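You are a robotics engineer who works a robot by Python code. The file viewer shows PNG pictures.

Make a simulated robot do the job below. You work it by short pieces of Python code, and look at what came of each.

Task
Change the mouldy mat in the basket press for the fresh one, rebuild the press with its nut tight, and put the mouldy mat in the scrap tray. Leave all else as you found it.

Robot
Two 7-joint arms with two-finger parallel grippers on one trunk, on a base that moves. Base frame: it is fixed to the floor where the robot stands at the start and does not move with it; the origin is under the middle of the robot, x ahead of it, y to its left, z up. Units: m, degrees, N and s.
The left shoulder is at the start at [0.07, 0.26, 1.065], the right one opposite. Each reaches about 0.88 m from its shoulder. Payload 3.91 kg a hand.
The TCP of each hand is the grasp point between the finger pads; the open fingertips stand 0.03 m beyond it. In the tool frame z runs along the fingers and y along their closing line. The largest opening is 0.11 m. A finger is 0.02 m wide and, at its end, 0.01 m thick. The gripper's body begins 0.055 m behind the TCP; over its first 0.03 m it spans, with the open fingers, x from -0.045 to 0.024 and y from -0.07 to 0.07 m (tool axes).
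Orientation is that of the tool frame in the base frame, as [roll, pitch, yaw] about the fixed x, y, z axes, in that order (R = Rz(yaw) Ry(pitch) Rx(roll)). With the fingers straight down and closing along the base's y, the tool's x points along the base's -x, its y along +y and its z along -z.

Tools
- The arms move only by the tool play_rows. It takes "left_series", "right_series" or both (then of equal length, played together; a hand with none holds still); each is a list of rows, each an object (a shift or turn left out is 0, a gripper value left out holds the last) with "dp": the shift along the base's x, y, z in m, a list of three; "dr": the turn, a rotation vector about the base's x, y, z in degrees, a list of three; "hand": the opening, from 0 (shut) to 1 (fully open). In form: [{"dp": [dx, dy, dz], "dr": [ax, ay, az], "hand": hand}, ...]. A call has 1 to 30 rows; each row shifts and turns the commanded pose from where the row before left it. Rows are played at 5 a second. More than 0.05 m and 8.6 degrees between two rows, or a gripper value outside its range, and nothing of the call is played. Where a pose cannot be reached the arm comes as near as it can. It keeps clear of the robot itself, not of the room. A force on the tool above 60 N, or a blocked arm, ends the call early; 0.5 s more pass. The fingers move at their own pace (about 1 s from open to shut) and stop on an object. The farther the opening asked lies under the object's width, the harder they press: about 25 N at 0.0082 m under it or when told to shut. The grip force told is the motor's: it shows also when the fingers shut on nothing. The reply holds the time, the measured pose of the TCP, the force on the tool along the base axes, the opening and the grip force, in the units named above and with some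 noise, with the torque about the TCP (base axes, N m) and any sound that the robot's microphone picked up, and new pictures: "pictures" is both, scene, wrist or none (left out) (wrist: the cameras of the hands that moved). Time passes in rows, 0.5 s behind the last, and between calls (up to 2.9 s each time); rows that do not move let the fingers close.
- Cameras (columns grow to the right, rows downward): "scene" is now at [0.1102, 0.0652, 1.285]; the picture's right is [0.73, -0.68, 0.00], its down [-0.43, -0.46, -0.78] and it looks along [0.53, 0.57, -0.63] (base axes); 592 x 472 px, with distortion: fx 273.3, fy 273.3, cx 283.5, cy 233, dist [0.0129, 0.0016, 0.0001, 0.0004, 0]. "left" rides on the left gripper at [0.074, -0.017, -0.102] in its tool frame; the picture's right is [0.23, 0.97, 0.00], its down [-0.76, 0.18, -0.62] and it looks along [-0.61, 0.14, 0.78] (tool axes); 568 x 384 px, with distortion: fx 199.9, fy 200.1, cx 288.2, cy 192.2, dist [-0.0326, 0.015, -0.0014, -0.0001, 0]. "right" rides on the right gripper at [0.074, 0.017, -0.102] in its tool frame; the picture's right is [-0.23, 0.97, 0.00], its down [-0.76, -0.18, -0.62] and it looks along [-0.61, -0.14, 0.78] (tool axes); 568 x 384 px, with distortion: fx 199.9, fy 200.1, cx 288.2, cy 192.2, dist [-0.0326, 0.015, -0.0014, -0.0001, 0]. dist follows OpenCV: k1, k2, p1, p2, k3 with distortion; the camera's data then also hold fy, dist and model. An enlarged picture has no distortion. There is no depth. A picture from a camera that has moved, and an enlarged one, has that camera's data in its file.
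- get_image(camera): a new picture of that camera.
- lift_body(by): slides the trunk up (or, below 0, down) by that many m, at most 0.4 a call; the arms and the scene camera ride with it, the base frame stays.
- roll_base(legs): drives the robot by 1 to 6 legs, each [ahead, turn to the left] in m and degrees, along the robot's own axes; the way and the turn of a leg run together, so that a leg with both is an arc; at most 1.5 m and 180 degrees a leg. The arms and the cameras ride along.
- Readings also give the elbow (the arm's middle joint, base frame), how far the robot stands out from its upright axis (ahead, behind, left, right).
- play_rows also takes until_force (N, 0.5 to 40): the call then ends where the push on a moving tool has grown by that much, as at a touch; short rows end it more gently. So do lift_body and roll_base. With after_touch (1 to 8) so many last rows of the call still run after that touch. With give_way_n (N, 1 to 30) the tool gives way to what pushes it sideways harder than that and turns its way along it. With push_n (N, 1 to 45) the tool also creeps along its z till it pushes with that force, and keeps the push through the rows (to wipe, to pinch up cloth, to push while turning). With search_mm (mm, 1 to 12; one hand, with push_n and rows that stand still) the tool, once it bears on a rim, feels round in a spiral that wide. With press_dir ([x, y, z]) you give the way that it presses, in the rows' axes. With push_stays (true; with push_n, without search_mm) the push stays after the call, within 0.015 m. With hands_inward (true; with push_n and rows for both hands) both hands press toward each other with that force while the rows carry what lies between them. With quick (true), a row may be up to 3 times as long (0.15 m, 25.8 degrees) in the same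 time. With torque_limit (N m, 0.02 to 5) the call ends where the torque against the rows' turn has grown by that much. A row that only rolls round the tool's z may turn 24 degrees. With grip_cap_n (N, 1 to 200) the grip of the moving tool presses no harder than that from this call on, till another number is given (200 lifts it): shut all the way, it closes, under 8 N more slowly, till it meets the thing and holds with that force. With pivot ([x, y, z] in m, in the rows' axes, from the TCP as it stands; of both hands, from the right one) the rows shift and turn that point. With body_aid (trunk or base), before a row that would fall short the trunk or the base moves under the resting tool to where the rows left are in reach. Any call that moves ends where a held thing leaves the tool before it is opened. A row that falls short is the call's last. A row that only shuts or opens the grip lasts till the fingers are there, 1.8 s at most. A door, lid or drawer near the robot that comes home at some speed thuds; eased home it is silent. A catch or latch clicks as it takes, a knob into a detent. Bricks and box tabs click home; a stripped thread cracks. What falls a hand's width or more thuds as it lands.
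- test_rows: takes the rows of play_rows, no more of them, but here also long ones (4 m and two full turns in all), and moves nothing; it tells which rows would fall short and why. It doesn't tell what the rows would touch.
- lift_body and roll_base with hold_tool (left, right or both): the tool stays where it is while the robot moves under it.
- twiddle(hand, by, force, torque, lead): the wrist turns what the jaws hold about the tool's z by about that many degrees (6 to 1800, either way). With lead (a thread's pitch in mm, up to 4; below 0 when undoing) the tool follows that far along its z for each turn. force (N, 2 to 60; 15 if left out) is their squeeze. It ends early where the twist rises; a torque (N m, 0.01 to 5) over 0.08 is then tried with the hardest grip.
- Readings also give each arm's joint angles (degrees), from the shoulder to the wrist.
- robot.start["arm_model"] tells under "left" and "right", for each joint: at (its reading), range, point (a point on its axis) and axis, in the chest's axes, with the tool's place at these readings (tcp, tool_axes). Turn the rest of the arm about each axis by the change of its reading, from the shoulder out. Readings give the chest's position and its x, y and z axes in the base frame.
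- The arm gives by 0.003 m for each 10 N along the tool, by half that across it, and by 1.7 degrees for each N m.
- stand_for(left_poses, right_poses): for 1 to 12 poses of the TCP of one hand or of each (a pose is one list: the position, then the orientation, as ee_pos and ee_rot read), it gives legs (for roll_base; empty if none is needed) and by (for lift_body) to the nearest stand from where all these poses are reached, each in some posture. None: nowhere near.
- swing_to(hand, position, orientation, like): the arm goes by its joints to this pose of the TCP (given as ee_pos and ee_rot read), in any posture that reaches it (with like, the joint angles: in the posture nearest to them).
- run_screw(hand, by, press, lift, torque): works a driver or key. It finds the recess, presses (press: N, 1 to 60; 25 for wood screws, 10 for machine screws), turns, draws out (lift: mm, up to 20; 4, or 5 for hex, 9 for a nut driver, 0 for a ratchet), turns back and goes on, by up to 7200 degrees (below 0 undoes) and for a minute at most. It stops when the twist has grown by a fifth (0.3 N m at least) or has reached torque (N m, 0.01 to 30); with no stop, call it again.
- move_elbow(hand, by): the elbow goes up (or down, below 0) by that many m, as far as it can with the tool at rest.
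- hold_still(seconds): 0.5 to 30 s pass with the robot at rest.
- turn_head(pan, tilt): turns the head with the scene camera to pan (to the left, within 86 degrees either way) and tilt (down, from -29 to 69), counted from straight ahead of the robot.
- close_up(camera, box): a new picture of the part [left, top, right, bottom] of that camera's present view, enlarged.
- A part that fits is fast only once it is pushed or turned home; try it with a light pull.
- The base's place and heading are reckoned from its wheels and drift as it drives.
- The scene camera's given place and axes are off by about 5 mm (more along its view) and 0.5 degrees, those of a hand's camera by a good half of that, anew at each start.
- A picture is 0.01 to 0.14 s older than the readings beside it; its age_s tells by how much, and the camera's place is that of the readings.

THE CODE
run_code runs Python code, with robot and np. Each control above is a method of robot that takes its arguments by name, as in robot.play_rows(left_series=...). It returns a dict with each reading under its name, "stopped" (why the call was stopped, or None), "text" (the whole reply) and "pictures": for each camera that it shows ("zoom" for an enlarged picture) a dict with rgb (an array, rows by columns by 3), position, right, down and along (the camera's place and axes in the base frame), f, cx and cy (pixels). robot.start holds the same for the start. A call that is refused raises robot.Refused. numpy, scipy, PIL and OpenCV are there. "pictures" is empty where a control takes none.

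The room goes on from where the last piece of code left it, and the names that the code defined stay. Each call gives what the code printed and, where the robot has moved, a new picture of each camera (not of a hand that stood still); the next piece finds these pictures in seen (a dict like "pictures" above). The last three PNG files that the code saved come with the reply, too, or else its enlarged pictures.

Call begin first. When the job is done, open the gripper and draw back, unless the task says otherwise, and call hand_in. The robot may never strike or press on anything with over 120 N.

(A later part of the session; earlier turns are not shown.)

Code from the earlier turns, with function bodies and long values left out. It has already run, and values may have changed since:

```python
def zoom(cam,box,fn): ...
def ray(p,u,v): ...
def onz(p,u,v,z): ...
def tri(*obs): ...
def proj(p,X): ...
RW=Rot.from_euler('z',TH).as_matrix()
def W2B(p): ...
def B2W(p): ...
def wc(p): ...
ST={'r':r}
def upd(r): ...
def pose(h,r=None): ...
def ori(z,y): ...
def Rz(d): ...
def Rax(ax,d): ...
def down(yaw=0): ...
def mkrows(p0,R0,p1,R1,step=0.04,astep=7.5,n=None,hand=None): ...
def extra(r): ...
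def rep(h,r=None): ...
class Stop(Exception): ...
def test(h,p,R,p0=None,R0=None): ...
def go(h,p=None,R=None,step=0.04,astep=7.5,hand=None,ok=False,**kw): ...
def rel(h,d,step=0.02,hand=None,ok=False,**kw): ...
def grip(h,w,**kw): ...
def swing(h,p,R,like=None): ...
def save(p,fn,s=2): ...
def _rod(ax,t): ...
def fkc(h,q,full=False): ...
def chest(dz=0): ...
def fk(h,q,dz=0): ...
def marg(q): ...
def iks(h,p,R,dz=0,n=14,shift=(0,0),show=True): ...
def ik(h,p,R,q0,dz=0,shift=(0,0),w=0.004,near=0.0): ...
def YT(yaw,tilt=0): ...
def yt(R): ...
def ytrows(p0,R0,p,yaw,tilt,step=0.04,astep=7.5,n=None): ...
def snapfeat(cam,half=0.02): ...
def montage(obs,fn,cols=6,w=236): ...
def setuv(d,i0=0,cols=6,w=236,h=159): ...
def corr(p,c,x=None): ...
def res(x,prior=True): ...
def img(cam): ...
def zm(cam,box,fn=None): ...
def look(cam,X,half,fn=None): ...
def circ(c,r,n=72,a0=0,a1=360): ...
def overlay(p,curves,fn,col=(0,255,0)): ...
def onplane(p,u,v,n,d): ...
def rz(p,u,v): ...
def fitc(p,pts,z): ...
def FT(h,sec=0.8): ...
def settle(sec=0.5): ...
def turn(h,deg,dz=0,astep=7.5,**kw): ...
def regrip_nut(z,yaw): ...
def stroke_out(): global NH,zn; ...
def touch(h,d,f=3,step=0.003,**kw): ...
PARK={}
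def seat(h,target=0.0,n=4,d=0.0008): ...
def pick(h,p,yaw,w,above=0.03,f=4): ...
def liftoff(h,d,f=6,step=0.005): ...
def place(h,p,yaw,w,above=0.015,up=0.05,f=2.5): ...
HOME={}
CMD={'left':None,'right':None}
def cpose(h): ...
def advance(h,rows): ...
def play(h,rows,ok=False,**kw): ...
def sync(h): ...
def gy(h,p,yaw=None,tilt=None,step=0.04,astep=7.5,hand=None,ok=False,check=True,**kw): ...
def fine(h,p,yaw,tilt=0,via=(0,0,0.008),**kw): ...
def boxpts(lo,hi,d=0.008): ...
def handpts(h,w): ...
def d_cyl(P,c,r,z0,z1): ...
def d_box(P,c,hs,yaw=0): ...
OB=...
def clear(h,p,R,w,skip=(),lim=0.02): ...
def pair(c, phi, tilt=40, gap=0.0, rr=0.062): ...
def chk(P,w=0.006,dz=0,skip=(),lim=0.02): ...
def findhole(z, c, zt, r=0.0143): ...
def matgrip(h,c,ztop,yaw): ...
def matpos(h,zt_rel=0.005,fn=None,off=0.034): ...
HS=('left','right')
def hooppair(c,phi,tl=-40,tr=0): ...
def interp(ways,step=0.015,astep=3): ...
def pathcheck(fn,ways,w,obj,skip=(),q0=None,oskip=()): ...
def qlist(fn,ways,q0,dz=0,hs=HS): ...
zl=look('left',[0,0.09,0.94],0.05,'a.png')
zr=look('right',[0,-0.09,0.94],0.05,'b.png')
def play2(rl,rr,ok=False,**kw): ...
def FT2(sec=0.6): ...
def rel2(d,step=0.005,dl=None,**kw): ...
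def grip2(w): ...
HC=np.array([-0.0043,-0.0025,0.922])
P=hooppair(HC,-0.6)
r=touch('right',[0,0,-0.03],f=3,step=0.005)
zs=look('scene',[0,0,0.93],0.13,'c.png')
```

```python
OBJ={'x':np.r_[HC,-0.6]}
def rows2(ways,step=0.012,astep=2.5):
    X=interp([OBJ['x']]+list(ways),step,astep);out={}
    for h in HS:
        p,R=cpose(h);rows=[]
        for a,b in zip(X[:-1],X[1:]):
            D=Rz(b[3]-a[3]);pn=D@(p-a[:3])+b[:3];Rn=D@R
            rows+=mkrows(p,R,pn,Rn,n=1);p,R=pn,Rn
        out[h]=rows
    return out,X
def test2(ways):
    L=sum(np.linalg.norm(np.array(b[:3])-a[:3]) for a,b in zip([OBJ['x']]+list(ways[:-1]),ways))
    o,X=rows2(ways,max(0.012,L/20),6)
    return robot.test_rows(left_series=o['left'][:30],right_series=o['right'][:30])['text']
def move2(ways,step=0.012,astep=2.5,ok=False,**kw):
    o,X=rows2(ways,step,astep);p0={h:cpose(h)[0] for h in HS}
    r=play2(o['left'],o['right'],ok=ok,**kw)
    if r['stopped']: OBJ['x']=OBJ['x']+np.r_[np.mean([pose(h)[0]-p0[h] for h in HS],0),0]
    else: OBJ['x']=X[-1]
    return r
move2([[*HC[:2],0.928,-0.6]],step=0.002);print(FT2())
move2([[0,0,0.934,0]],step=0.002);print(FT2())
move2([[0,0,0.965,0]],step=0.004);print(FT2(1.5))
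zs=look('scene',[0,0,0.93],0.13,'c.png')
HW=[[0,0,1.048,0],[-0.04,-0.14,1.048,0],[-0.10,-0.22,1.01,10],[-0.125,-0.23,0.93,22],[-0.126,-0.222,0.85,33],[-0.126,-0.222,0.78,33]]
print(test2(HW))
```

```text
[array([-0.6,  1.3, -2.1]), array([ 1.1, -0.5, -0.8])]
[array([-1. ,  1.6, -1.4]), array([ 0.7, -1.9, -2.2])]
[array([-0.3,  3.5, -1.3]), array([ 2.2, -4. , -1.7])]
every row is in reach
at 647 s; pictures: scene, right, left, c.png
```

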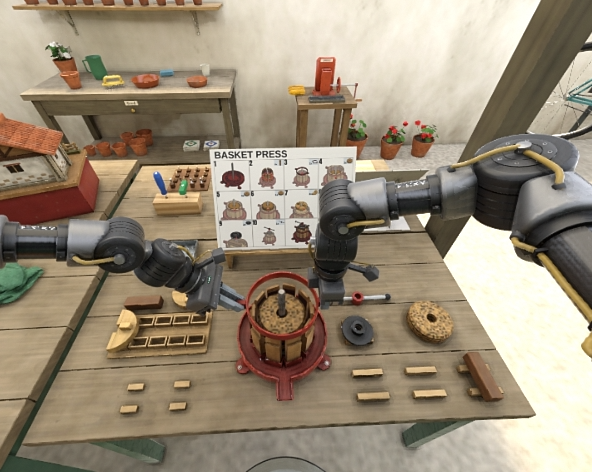

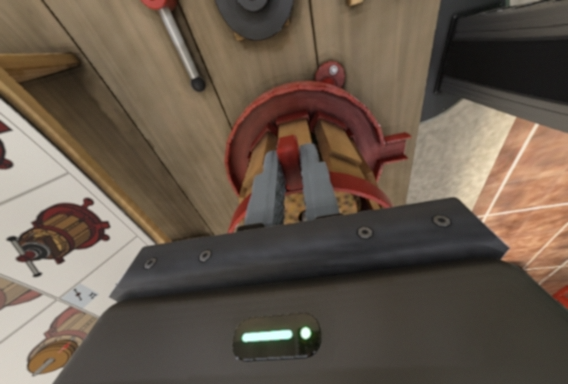

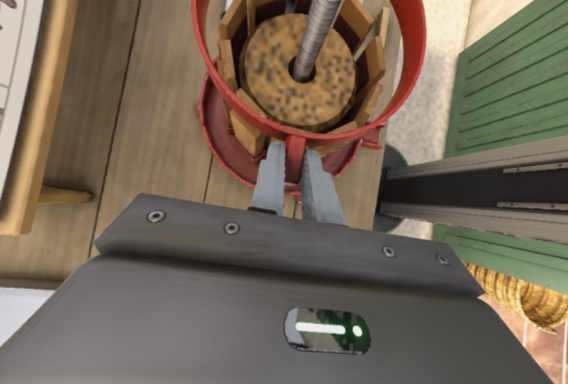

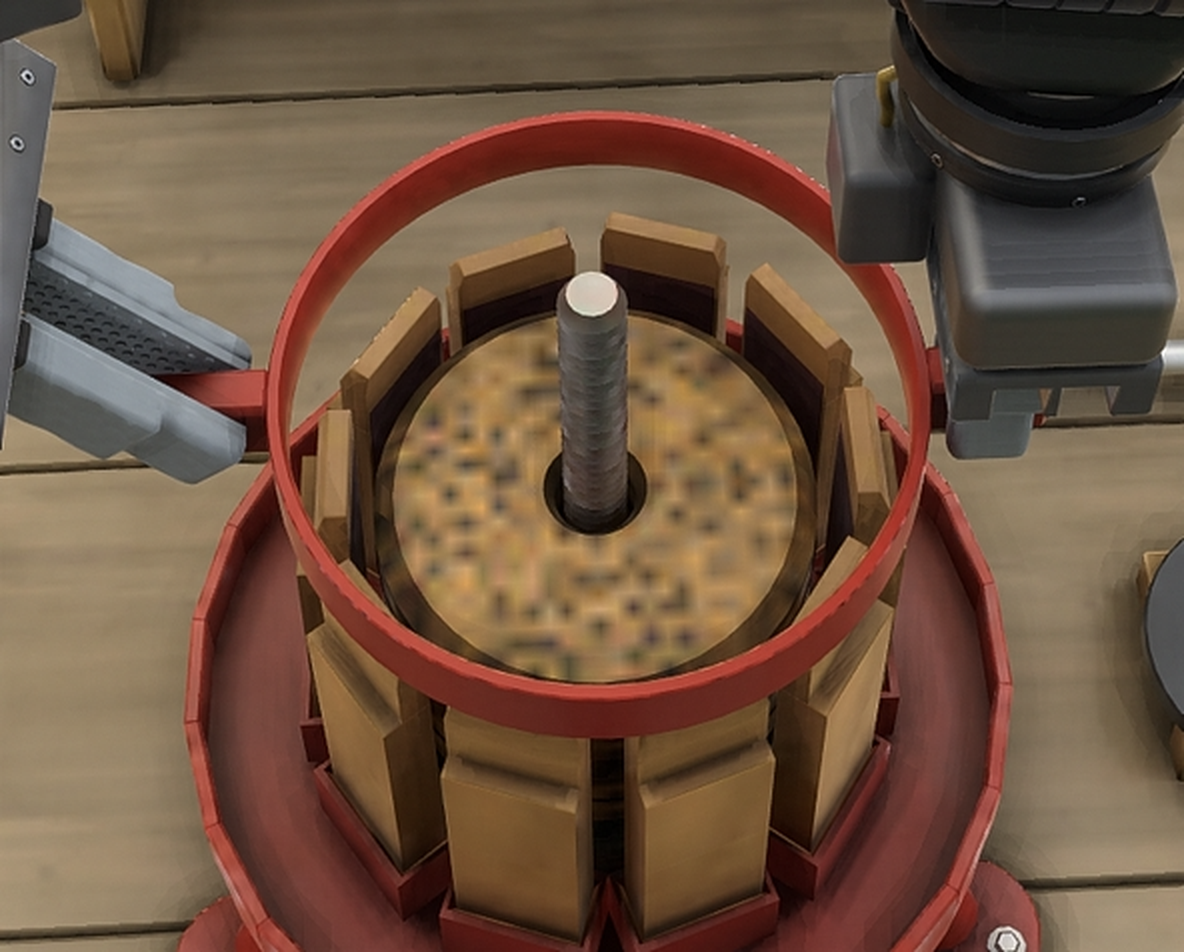

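```python
for w in HW[:-1]:
    move2([w]);print(w,FT2(.5),B2W(ST['r']['left_elbow']).round(2),ST['r']['left_opening'],ST['r']['right_opening'])
move2([[-0.126,-0.222,0.795,33]]);print(FT2())
zs=look('scene',[-0.126,-0.222,0.79],0.13,'c.png')
```

```text
[0, 0, 1.048, 0] [array([ 0.2,  1.1, -2.8]), array([-0.1, -1.5, -1. ])] [-0.1   0.49  1.37] 0.0136 0.0138
[-0.04, -0.14, 1.048, 0] [array([-0.3,  1.3, -1.2]), array([ 1. , -2.2, -2.3])] [-0.04  0.37  1.36] 0.0136 0.0138
[-0.1, -0.22, 1.01, 10] [array([-0.7,  1.5, -1.1]), array([ 1.8, -2.2, -2.5])] [-0.03  0.26  1.32] 0.0136 0.0138
[-0.125, -0.23, 0.93, 22] [array([-1.5,  1.2, -2. ]), array([ 2.1, -1.2, -1.7])] [-0.05  0.21  1.24] 0.0136 0.0138
[-0.126, -0.222, 0.85, 33] [array([-1.8,  1.6, -1.6]), array([ 2. , -2.3, -2.4])] [-0.08  0.19  1.17] 0.0136 0.0138
[array([-2.1,  0.6, -1.5]), array([ 2.2, -0.2, -2.1])]
at 663 s; pictures: scene, right, left, c.png
```

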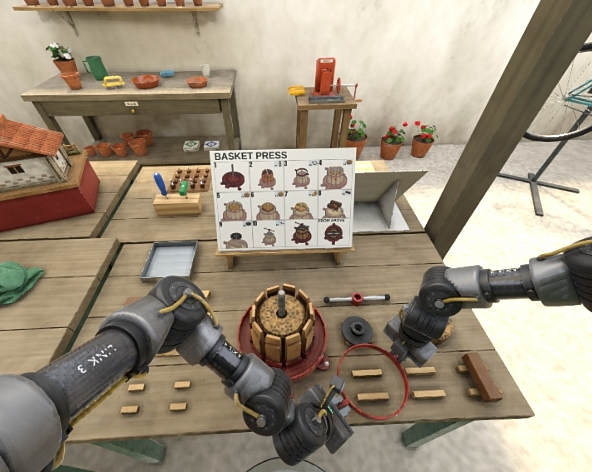

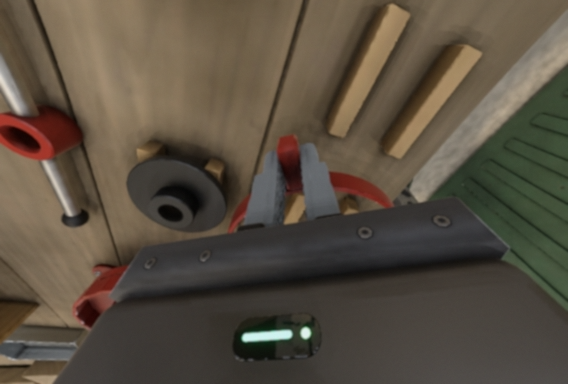

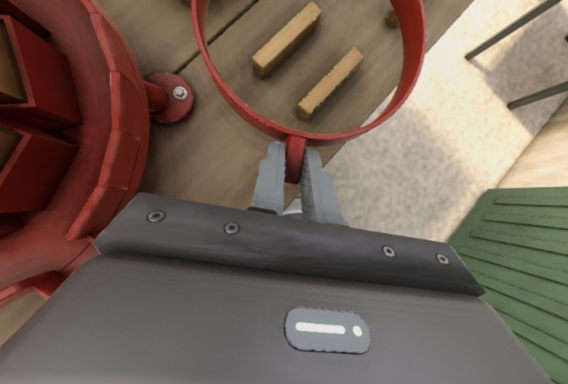

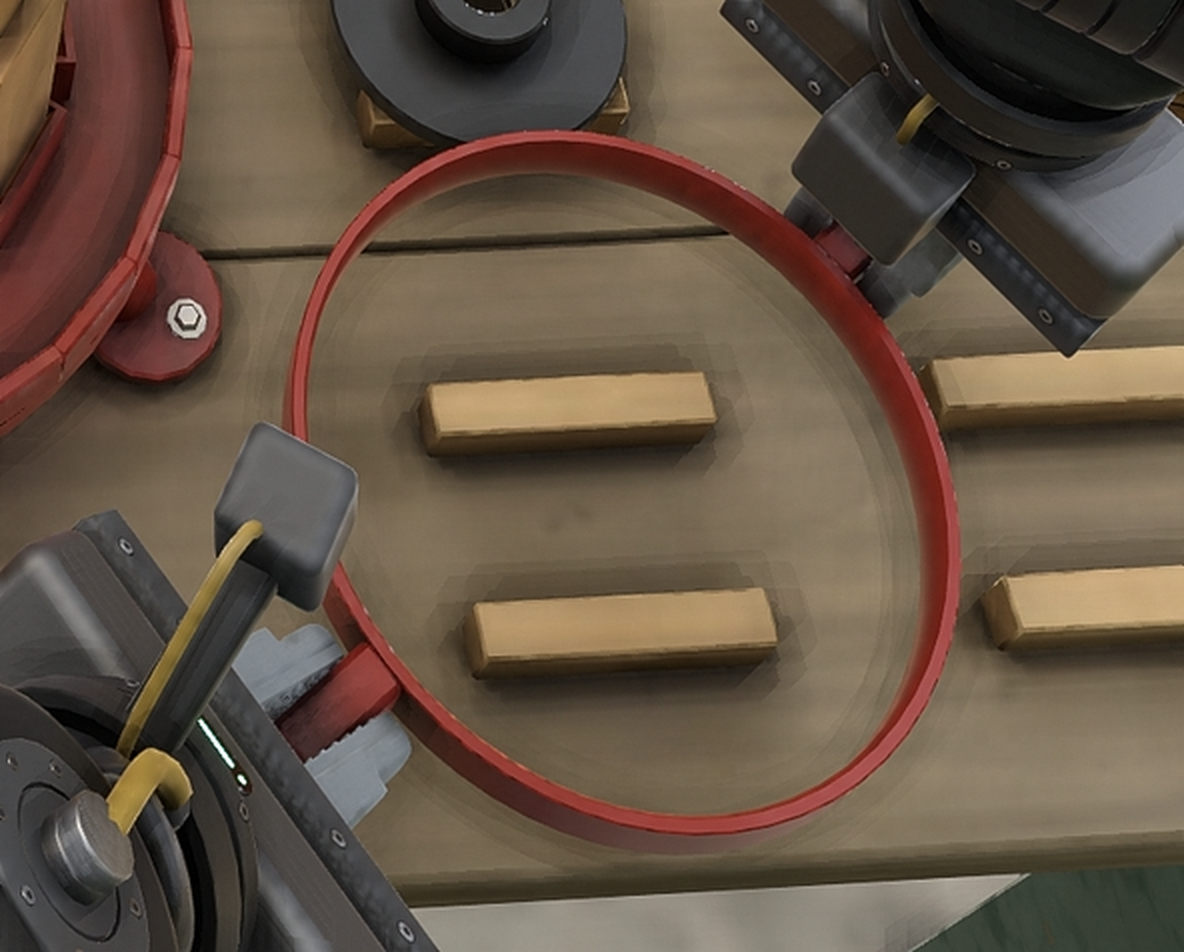

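```python
move2([[-0.126,-0.222,0.772,33]],step=0.004);print(FT2())
r=move2([[-0.126,-0.222,0.754,33]],step=0.0015,until_force=3,ok=True);print(r['stopped'],FT2(),OBJ['x'])
rep('left');rep('right')
```

```text
[array([-1.5,  2. , -2.2]), array([ 2. , -1.4, -1.7])]
stopped in row 9 (left hand): the force on the tool changed by as much as was asked; the commanded pose now lies on the row's line, as far along as the tool got [array([-0.7, -0.1, -2.1]), array([ 1.1,  0.1, -2.5])] [-0.1267 -0.2221  0.7619 33.    ]
left p [-0.1906 -0.1235  0.7939] z [ 0.344 -0.541 -0.767] y [-0.84  -0.542  0.005] F [-0.7 -0.1 -2.1] T [ 0.18  0.09 -0.07] open 0.014 grip 25.7 q [48.5, -1.5, -128.1, 90.9, 4.9, -53.9, -97.2]
right p [-0.072  -0.3069  0.7954] z [-0.004 -0.    -1.   ] y [-0.84  -0.543  0.003] F [ 1.1  0.1 -2.5] T [-0.13 -0.08 -0.06] open 0.0138 grip 26.0 q [69.8, 35.1, -124.2, 91.1, -44.3, -17.2, 18.6]
at 668 s; pictures: scene, right, left
```

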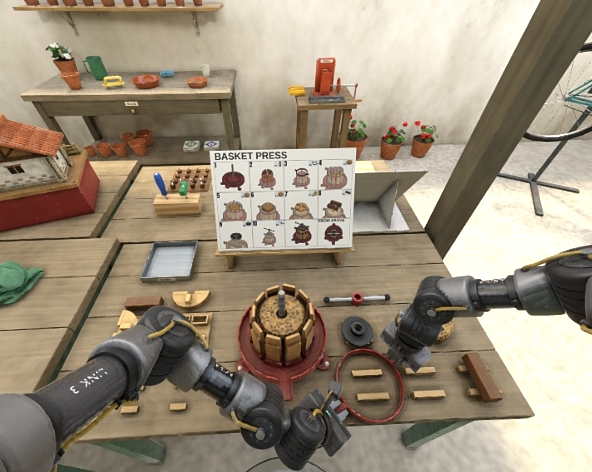

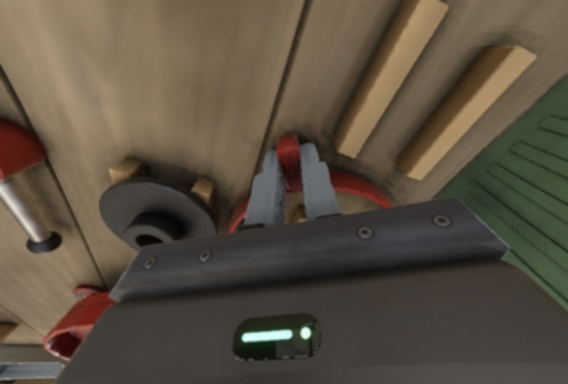

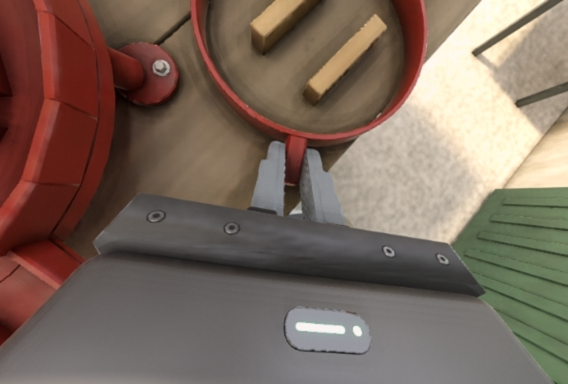

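```python
for i in range(5):
    F=FT2(.5);print(F)
    if F[0][2]>-0.7 and F[1][2]>-0.7: break
    rel2([0,0,-0.001 if F[1][2]<=-0.7 else -1e-5],dl=[0,0,-0.001 if F[0][2]<=-0.7 else -1e-5])
PARK['hoop']={h:pose(h) for h in HS};print({h:pose(h)[0] for h in HS})
grip2(0.03)
d=Rz(33)@np.array([0,1,0.])
rel2([0,0,0.06],dl=d*0.015+[0,0,0.06],step=0.012)
OB['hoop']=lambda P:np.minimum(np.maximum(d_cyl(P,[-0.126,-0.222],0.087,0.759,0.782),0.082-np.hypot(P[:,0]+0.126,P[:,1]+0.222)),np.maximum(d_box(P,[-0.126,-0.222,0.77],[0.008,0.12,0.012],33),0.082-np.hypot(P[:,0]+0.126,P[:,1]+0.222)))
gy('right',[-0.05,-0.33,1.05],110,0)
gy('left',[-0.19,-0.10,0.98],112,-40)
gy('left',[-0.12,0.0,1.10],95,-30)
gy('left',[0.0,0.13,1.08],90,0,hand=0.06)
zs=look('scene',[-0.126,-0.222,0.79],0.13,'c.png')
zl=look('left',[0,0.07,0.94],0.05,'a.png')
```

```text
[array([ 0.1,  0.2, -3. ]), array([ 1.1,  0.1, -2.4])]
[array([-1.7, -0.1, -1.7]), array([ 1.3, -0.4, -1.8])]
[array([-0.1, -0.9, -2. ]), array([ 0.8,  1.2, -0.6])]
[array([-0.8,  2.4,  3.8]), array([ 1.9, -1.8, -3.3])]
[array([-0.9,  1.9,  2.8]), array([ 1.5, -2. , -1.5])]
{'left': array([-0.1907, -0.1234,  0.7927]), 'right': array([-0.0706, -0.3089,  0.793 ])}
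at 683 s; pictures: scene, right, left, c.png, a.png
```

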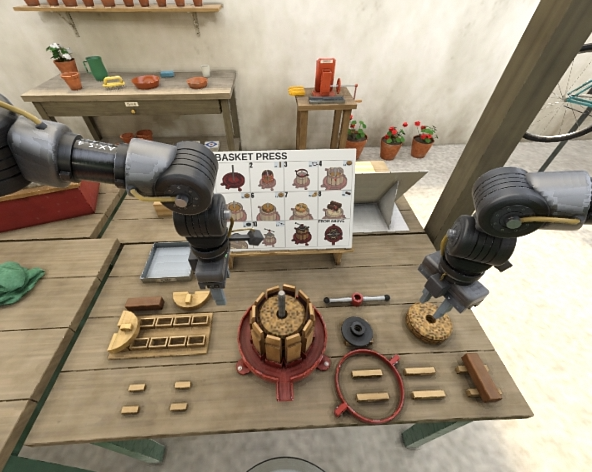

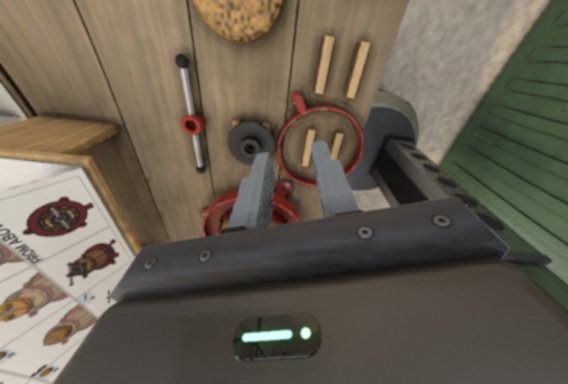

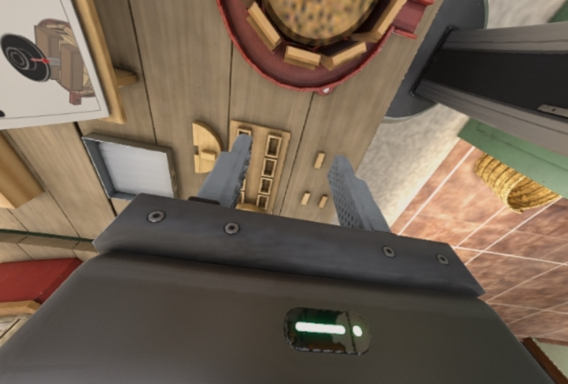

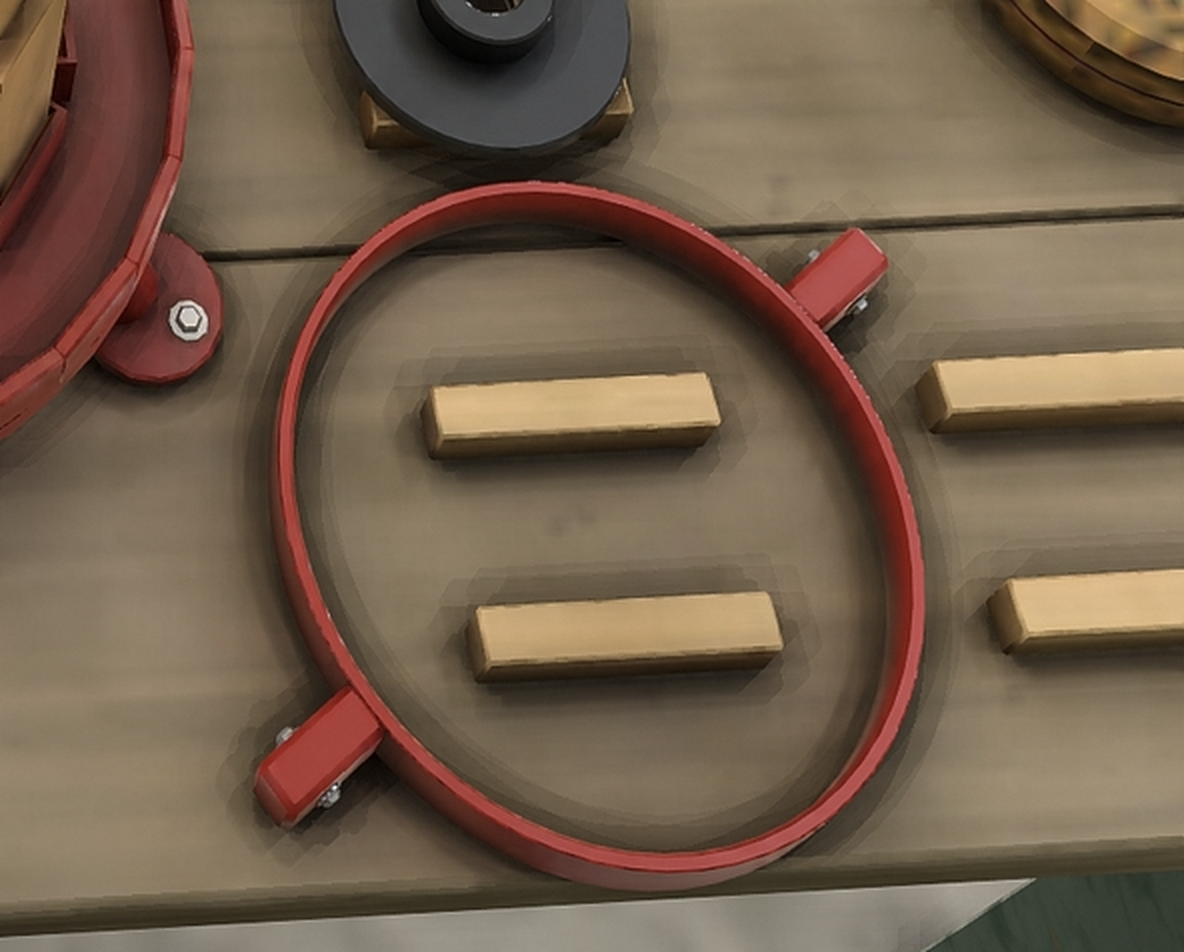

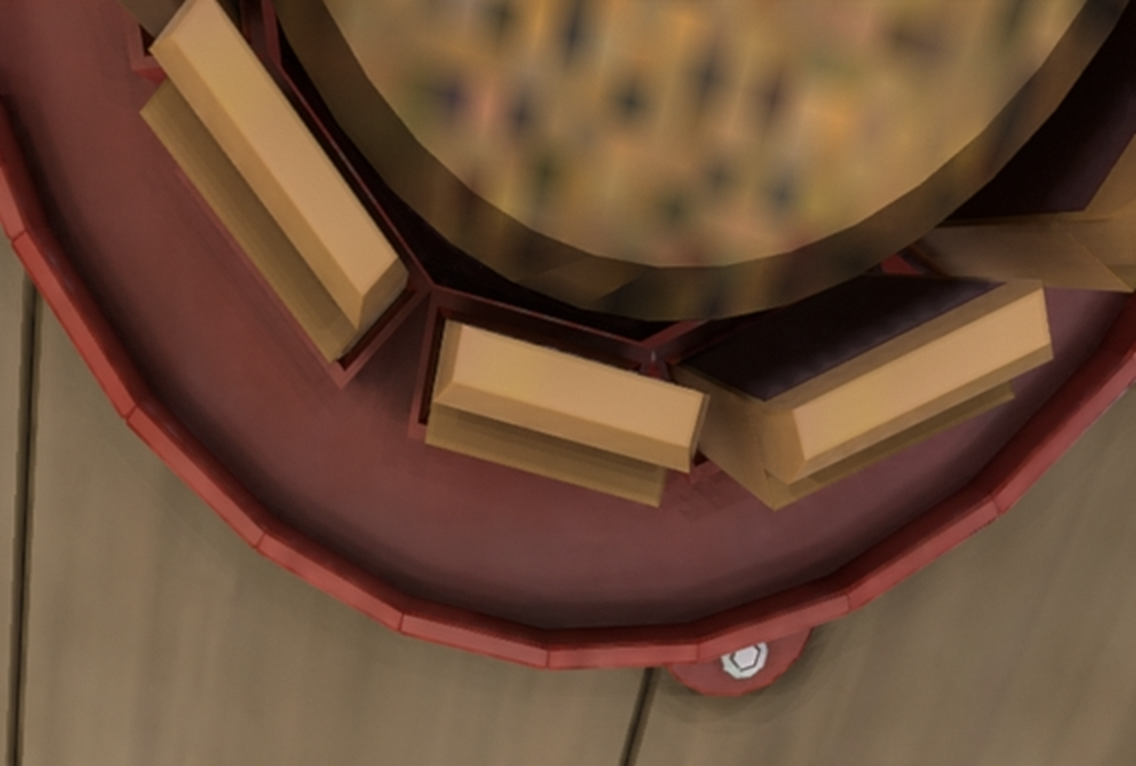

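```python
zs=look('scene',[0,0.05,0.92],0.06,'c.png')
print('top',[onz(zl,*uv,.949) for uv in[(459,324),(702,395),(688,447),(451,384)]])
print('tongue',[onz(zl,*uv,.941) for uv in[(432,403),(691,472)]],'shoulder',[onz(zl,*uv,.92) for uv in[(426,442),(658,505)]])
print('socket',[onz(zl,*uv,.837) for uv in[(433,287),(409,435),(441,306),(650,349),(640,365),(697,482)]])
for t in(-25,-30,-35):
    R=YT(180,t);p=np.array([0.004,0.073,0.938])-R@[0,0,0.03]
    print(t,clear('left',p,R,0.02,skip=('st0',),lim=0.025))
    print('  ',ik('left',p,R,ST['r']['left_joint angles']),ik('left',p-[0,0.146,0],R,ST['r']['left_joint angles']))
```

```text
top [array([0.0166, 0.0664, 0.949 ]), array([-0.0157,  0.0666,  0.949 ]), array([-0.0157,  0.0724,  0.949 ]), array([0.0162, 0.0727, 0.949 ])]
tongue [array([0.0182, 0.0757, 0.941 ]), array([-0.0182,  0.0755,  0.941 ])] shoulder [array([0.0179, 0.082 , 0.92  ]), array([-0.0179,  0.082 ,  0.92  ])]
socket [array([0.0213, 0.0654, 0.837 ]), array([0.021 , 0.0887, 0.837 ]), array([0.0193, 0.0678, 0.837 ]), array([-0.0205,  0.0654,  0.837 ]), array([-0.0193,  0.0682,  0.837 ]), array([-0.0358,  0.0837,  0.837 ])]
-25 [(-0.001, 'body', 'spindle'), (0.01, 'fing', 'st1'), (0.012, 'fing', 'st9')]
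   (array([  89.0958,    3.1697, -123.5127,  110.5895,  -67.0625,  -35.8158,   20.391 ]), np.float64(6.230362511737306e-05)) (array([  84.9327,  -15.6974, -116.5574,   86.9389,  -71.896 ,  -27.5705,   17.5175]), np.float64(0.00013261589426101194))
-30 [(0.006, 'body', 'spindle'), (0.008, 'fing', 'st1'), (0.013, 'fing', 'st9')]
   (array([  89.1423,   -0.0158, -126.8117,  112.251 ,  -69.2003,  -41.475 ,   27.305 ]), np.float64(9.284919770473737e-05)) (array([  84.3437,  -17.4749, -118.3888,   88.3832,  -74.1046,  -32.8636,   22.2711]), np.float64(0.00016642868706196056))
-35 [(0.006, 'fing', 'st1'), (0.013, 'fing', 'st9'), (0.014, 'body', 'spindle')]
   (array([  89.1849,   -4.3195, -131.0469,  113.3145,  -72.1377,  -46.3583,   35.9845]), np.float64(0.00014855699687967683)) (array([  83.6183,  -19.6794, -120.7237,   89.1663,  -76.7569,  -37.6483,   27.5249]), np.float64(0.00021712850485191434))
at 683 s; pictures: c.png
```

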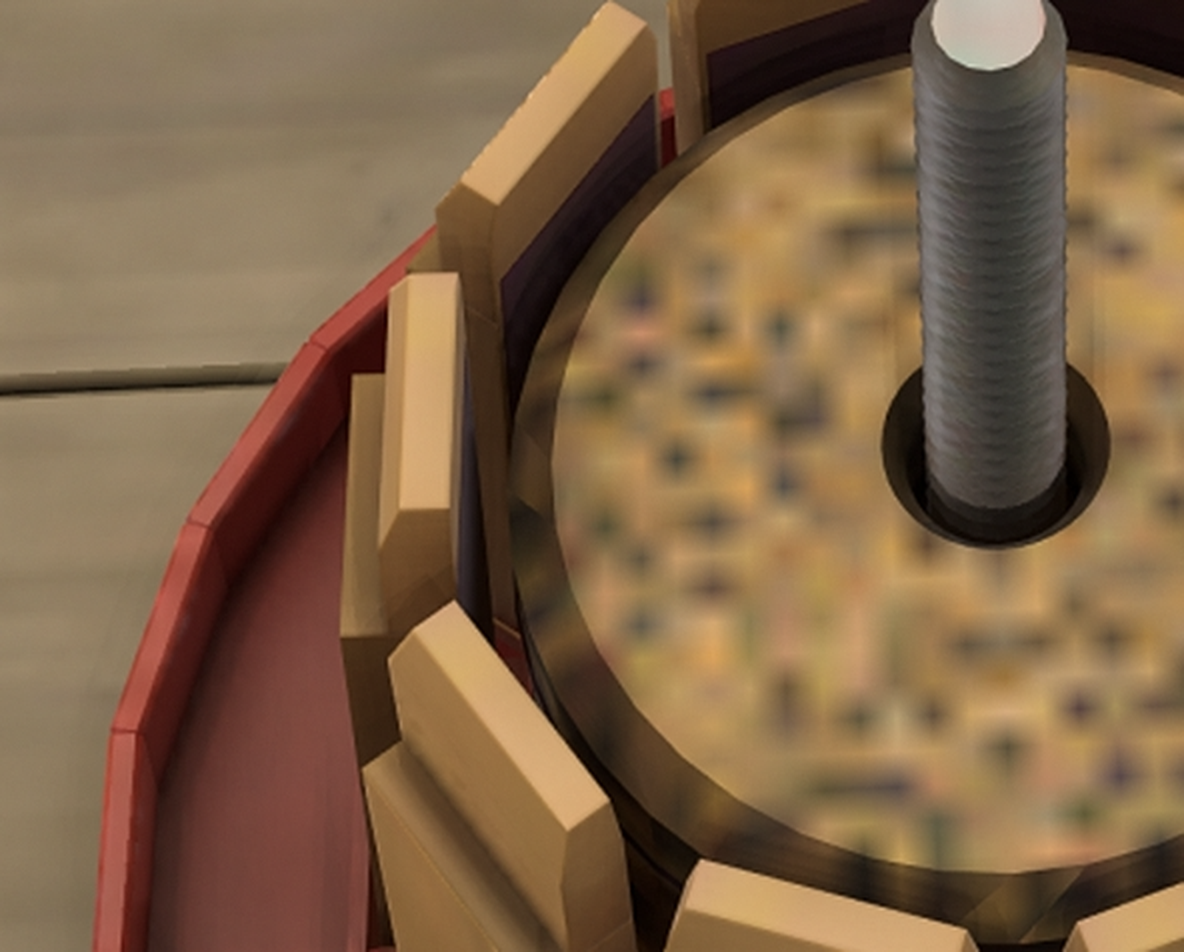

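```python
ST_T=-33
def stave_tcp(b,yaw=180): return np.array([0.003,b,0.9375])-YT(yaw,ST_T)@[0,0,0.03]
p=stave_tcp(0.0735);print(p,clear('left',p,YT(180,ST_T),0.02,skip=('st0',)))
gy('left',p+[-0.02,0.03,0.09],180,ST_T,hand=0.022)
fine('left',p+[0,0,0.025],180,ST_T)
zl=look('left',[0,0.073,0.945],0.035,'a.png')
r=touch('left',[0,0,-0.025],f=2.5,step=0.003);rep('left')
zl=look('left',[0,0.073,0.945],0.035,'b.png')
zs=look('scene',[0,0.05,0.95],0.06,'c.png')
```

```text
[-0.0133  0.0735  0.9627] [(0.005, 'fing', 'st1'), (0.012, 'body', 'spindle'), (0.014, 'fing', 'st9')]
left p [-0.0133  0.0745  0.9628] z [ 0.54  -0.    -0.842] y [-0.003 -1.    -0.001] F [ 0.5 -0.2  0.4] T [ 0.02 -0.02 -0.01] open 0.0222 grip 0.1 q [90.8, -3.2, -131.0, 113.5, -69.0, -43.5, 32.8] left joints allow a turn about the tool's z of: [210.0, -140.0]
at 693 s; pictures: scene, left, a.png, b.png, c.png
```

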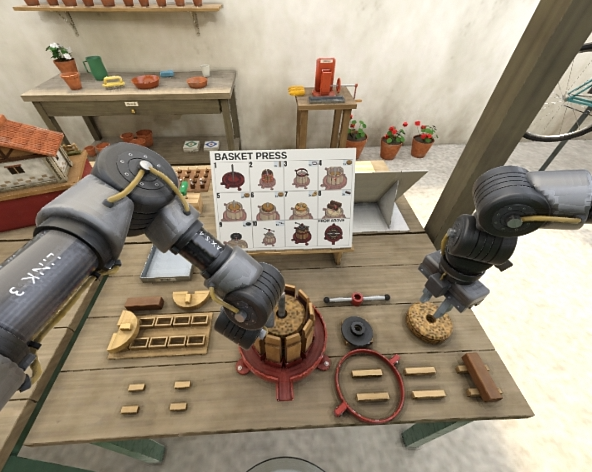

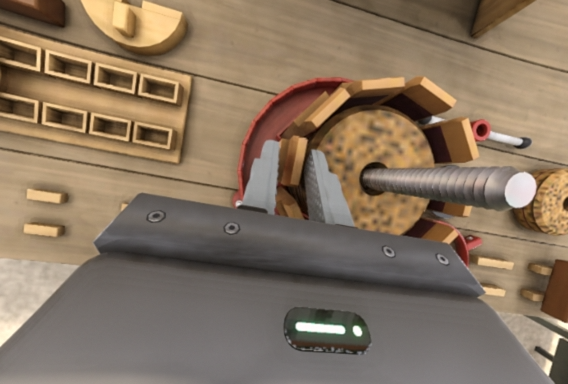

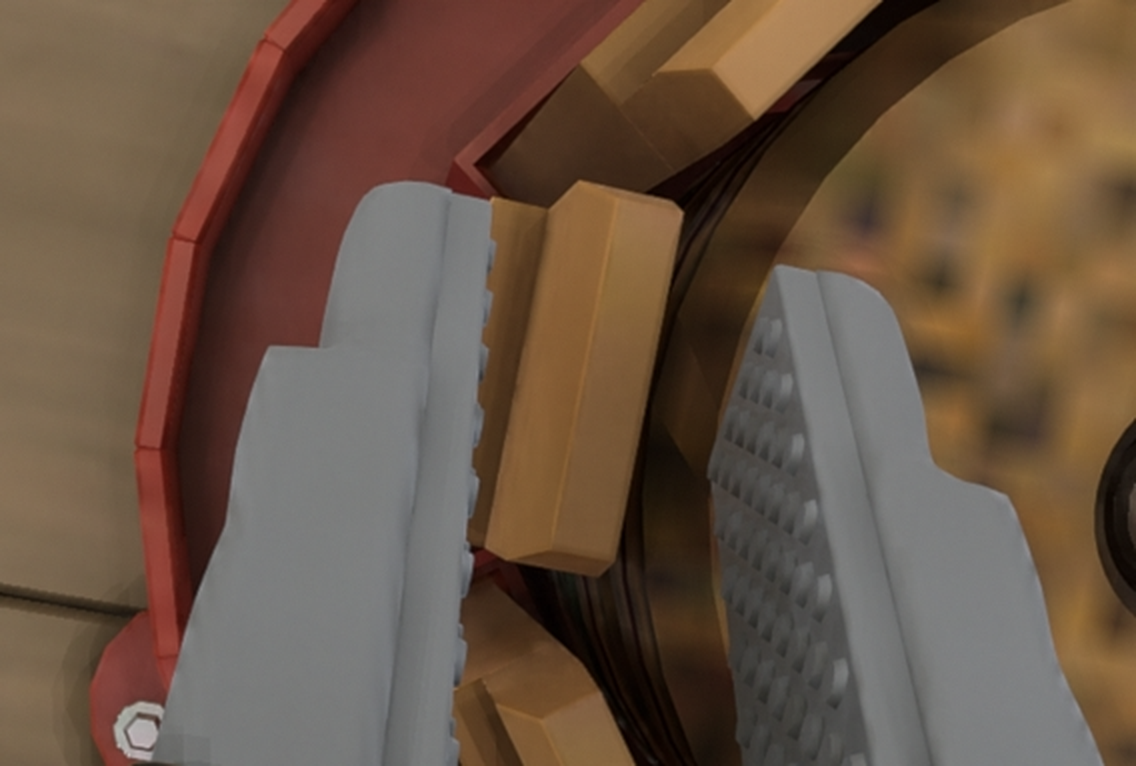

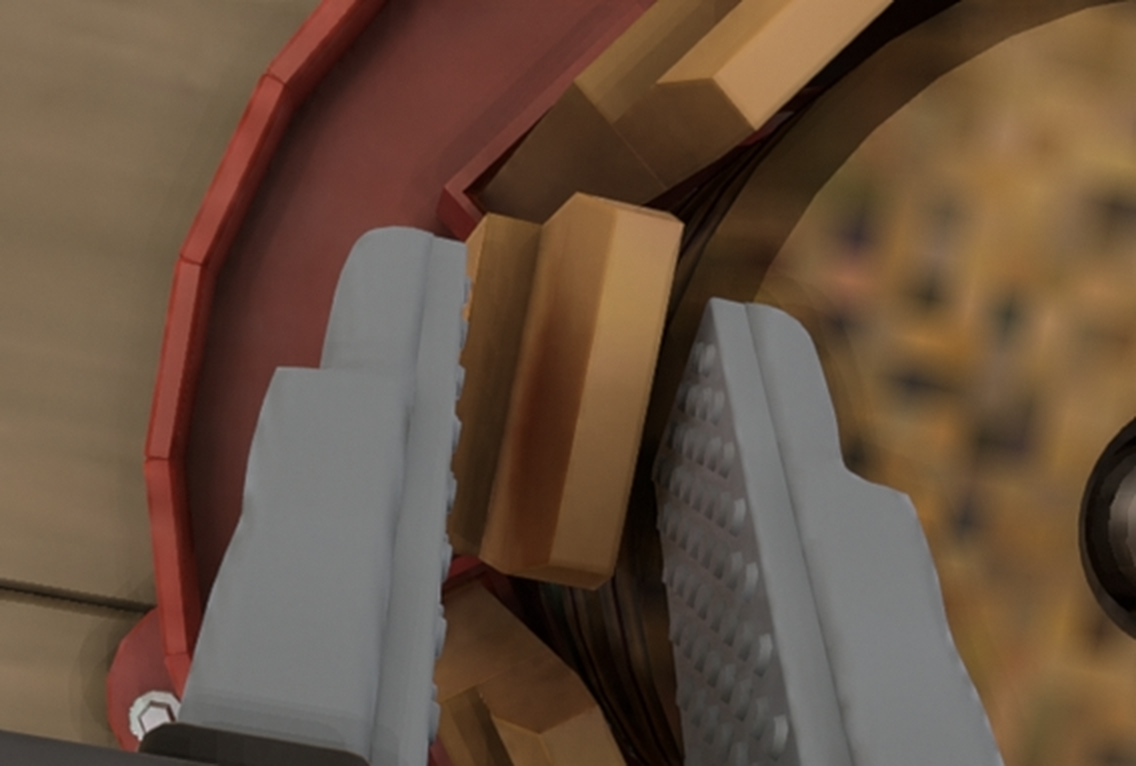

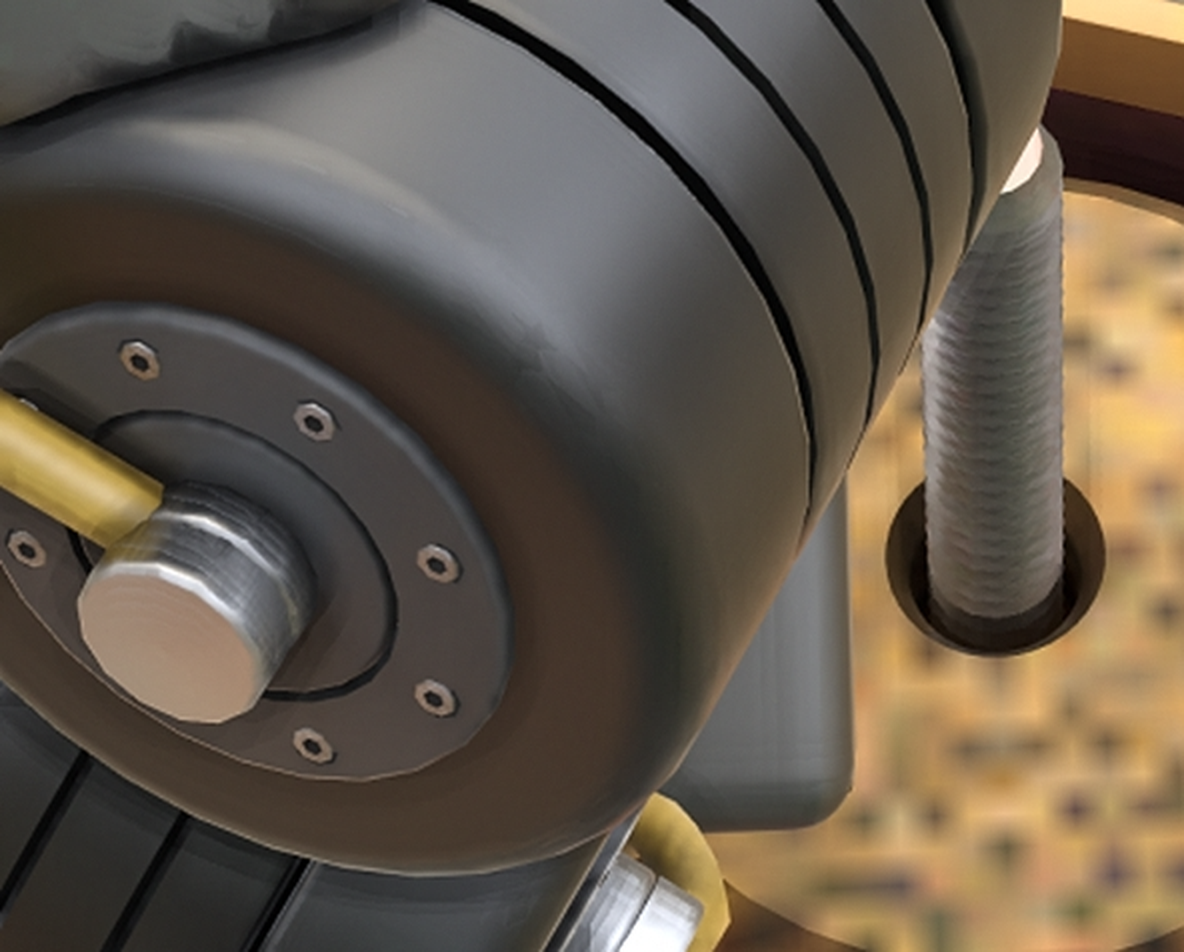

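```python
grip('left',0.012);grip('left',0);print(FT('left'),ST['r']['left_opening'])
HOME['st0']=cpose('left');print(HOME['st0'][0],pose('left')[0])
zl=look('left',[0,0.073,0.945],0.035,'a.png')
liftoff('left',0.04,f=5,step=0.003)
rel('left',[0,0.03,0.004],step=0.005)
gy('left',[-0.02,0.20,1.02],180,ST_T,step=0.015)
gy('left',[0.0,0.33,1.0],90,ST_T,step=0.015,astep=5);settle()
zl=look('left',pose('left')[0]+[0,-0.016,-0.04],0.04,'b.png')
zs=look('scene',[0.0,0.315,0.90],0.10,'c.png')
```

```text
(array([-0.8218,  0.3804,  0.2   ]), array([0.1297, 0.0093, 0.04  ])) 0.008
[-0.0133  0.0735  0.9627] [-0.0134  0.0743  0.9635]
lifted [ 1.4 -0.7 -0.5] [0.01 0.03 0.01] 0.0079
at 707 s; pictures: scene, left, a.png, b.png, c.png
```

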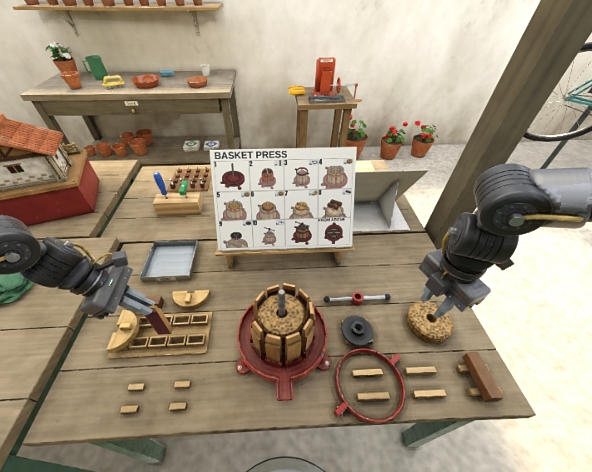

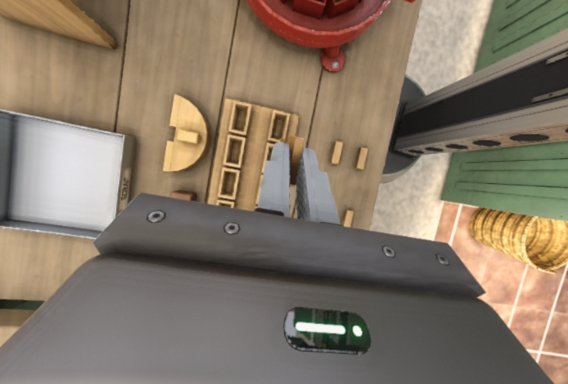

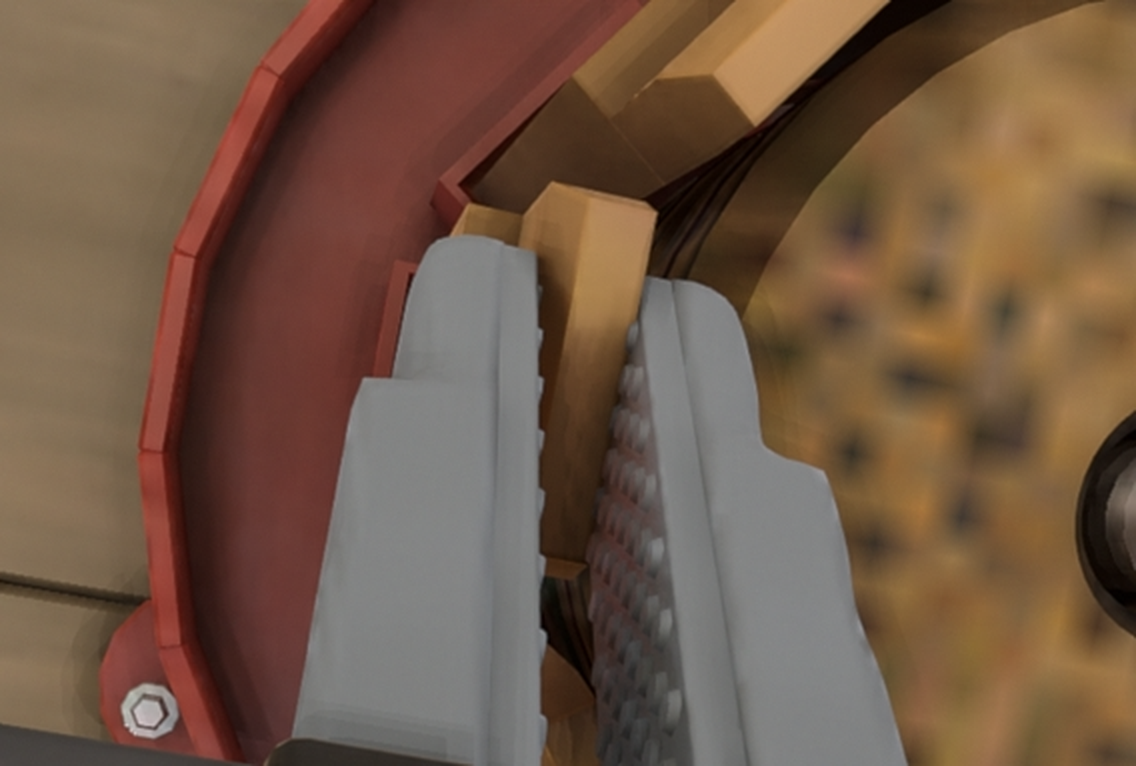

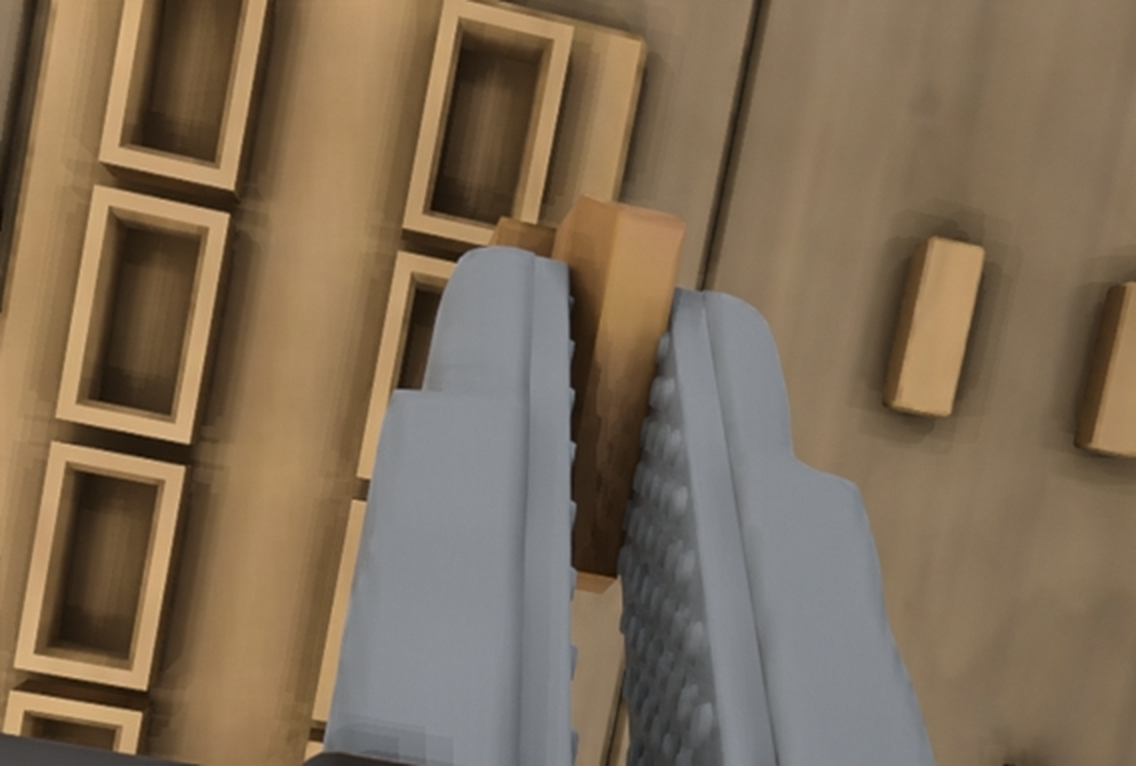

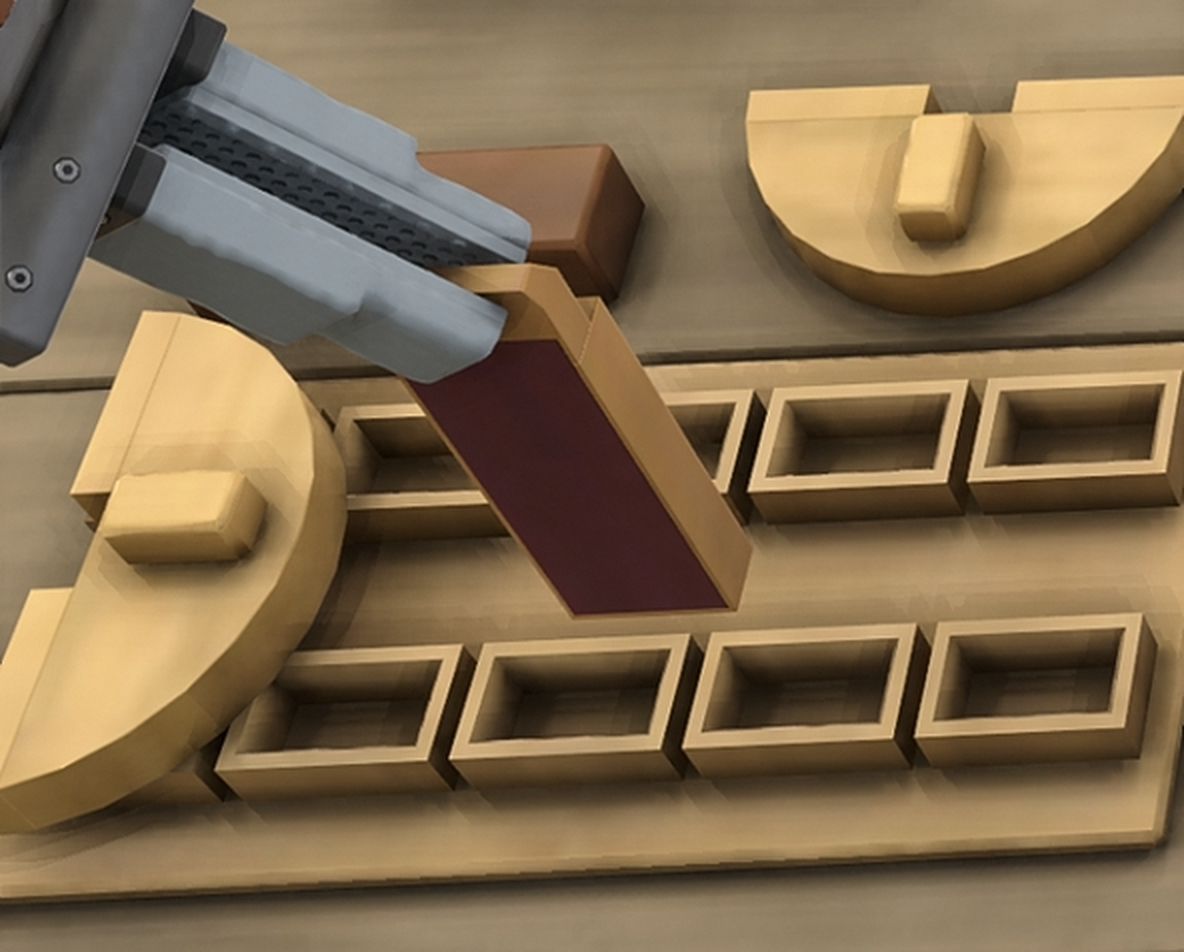

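```python
p=cpose('left')[0]
A=onplane(zs,573,616,[1,0,0],p[0]-0.0045);B=onplane(zs,737,611,[1,0,0],p[0]-0.0045);print(A-p,B-p,(A+B)/2-p)
print('slots',[onz(zl,*uv,0.784) for uv in[(93,186),(230,212),(190,444),(56,417),(50,442),(185,467),(148,689),(14,667)]])
OFF=np.array([0.003,-0.0136,-0.1517])
SL3=np.array([0.0718,0.3597,0.784]);SL2=np.array([0.0718,0.3055,0.784])
fine('left',SL3-OFF+[0,0,0.005],90,ST_T)
zs=look('scene',SL3+[0,0,0.005],0.04,'c.png')
print(pose('left')[0],cpose('left')[0])
```

```text
[-0.0045  0.0043 -0.1506] [-0.0045 -0.0312 -0.1517] [-0.0045 -0.0135 -0.1512]
slots [array([0.0856, 0.282 , 0.784 ]), array([0.0573, 0.2812, 0.784 ]), array([0.0571, 0.3307, 0.784 ]), array([0.0852, 0.3306, 0.784 ]), array([0.0855, 0.336 , 0.784 ]), array([0.0573, 0.3357, 0.784 ]), array([0.0568, 0.3843, 0.784 ]), array([0.0851, 0.3846, 0.784 ])]
[0.0688 0.374  0.9411] [0.0688 0.3733 0.9407]
at 711 s; pictures: scene, left, c.png
```

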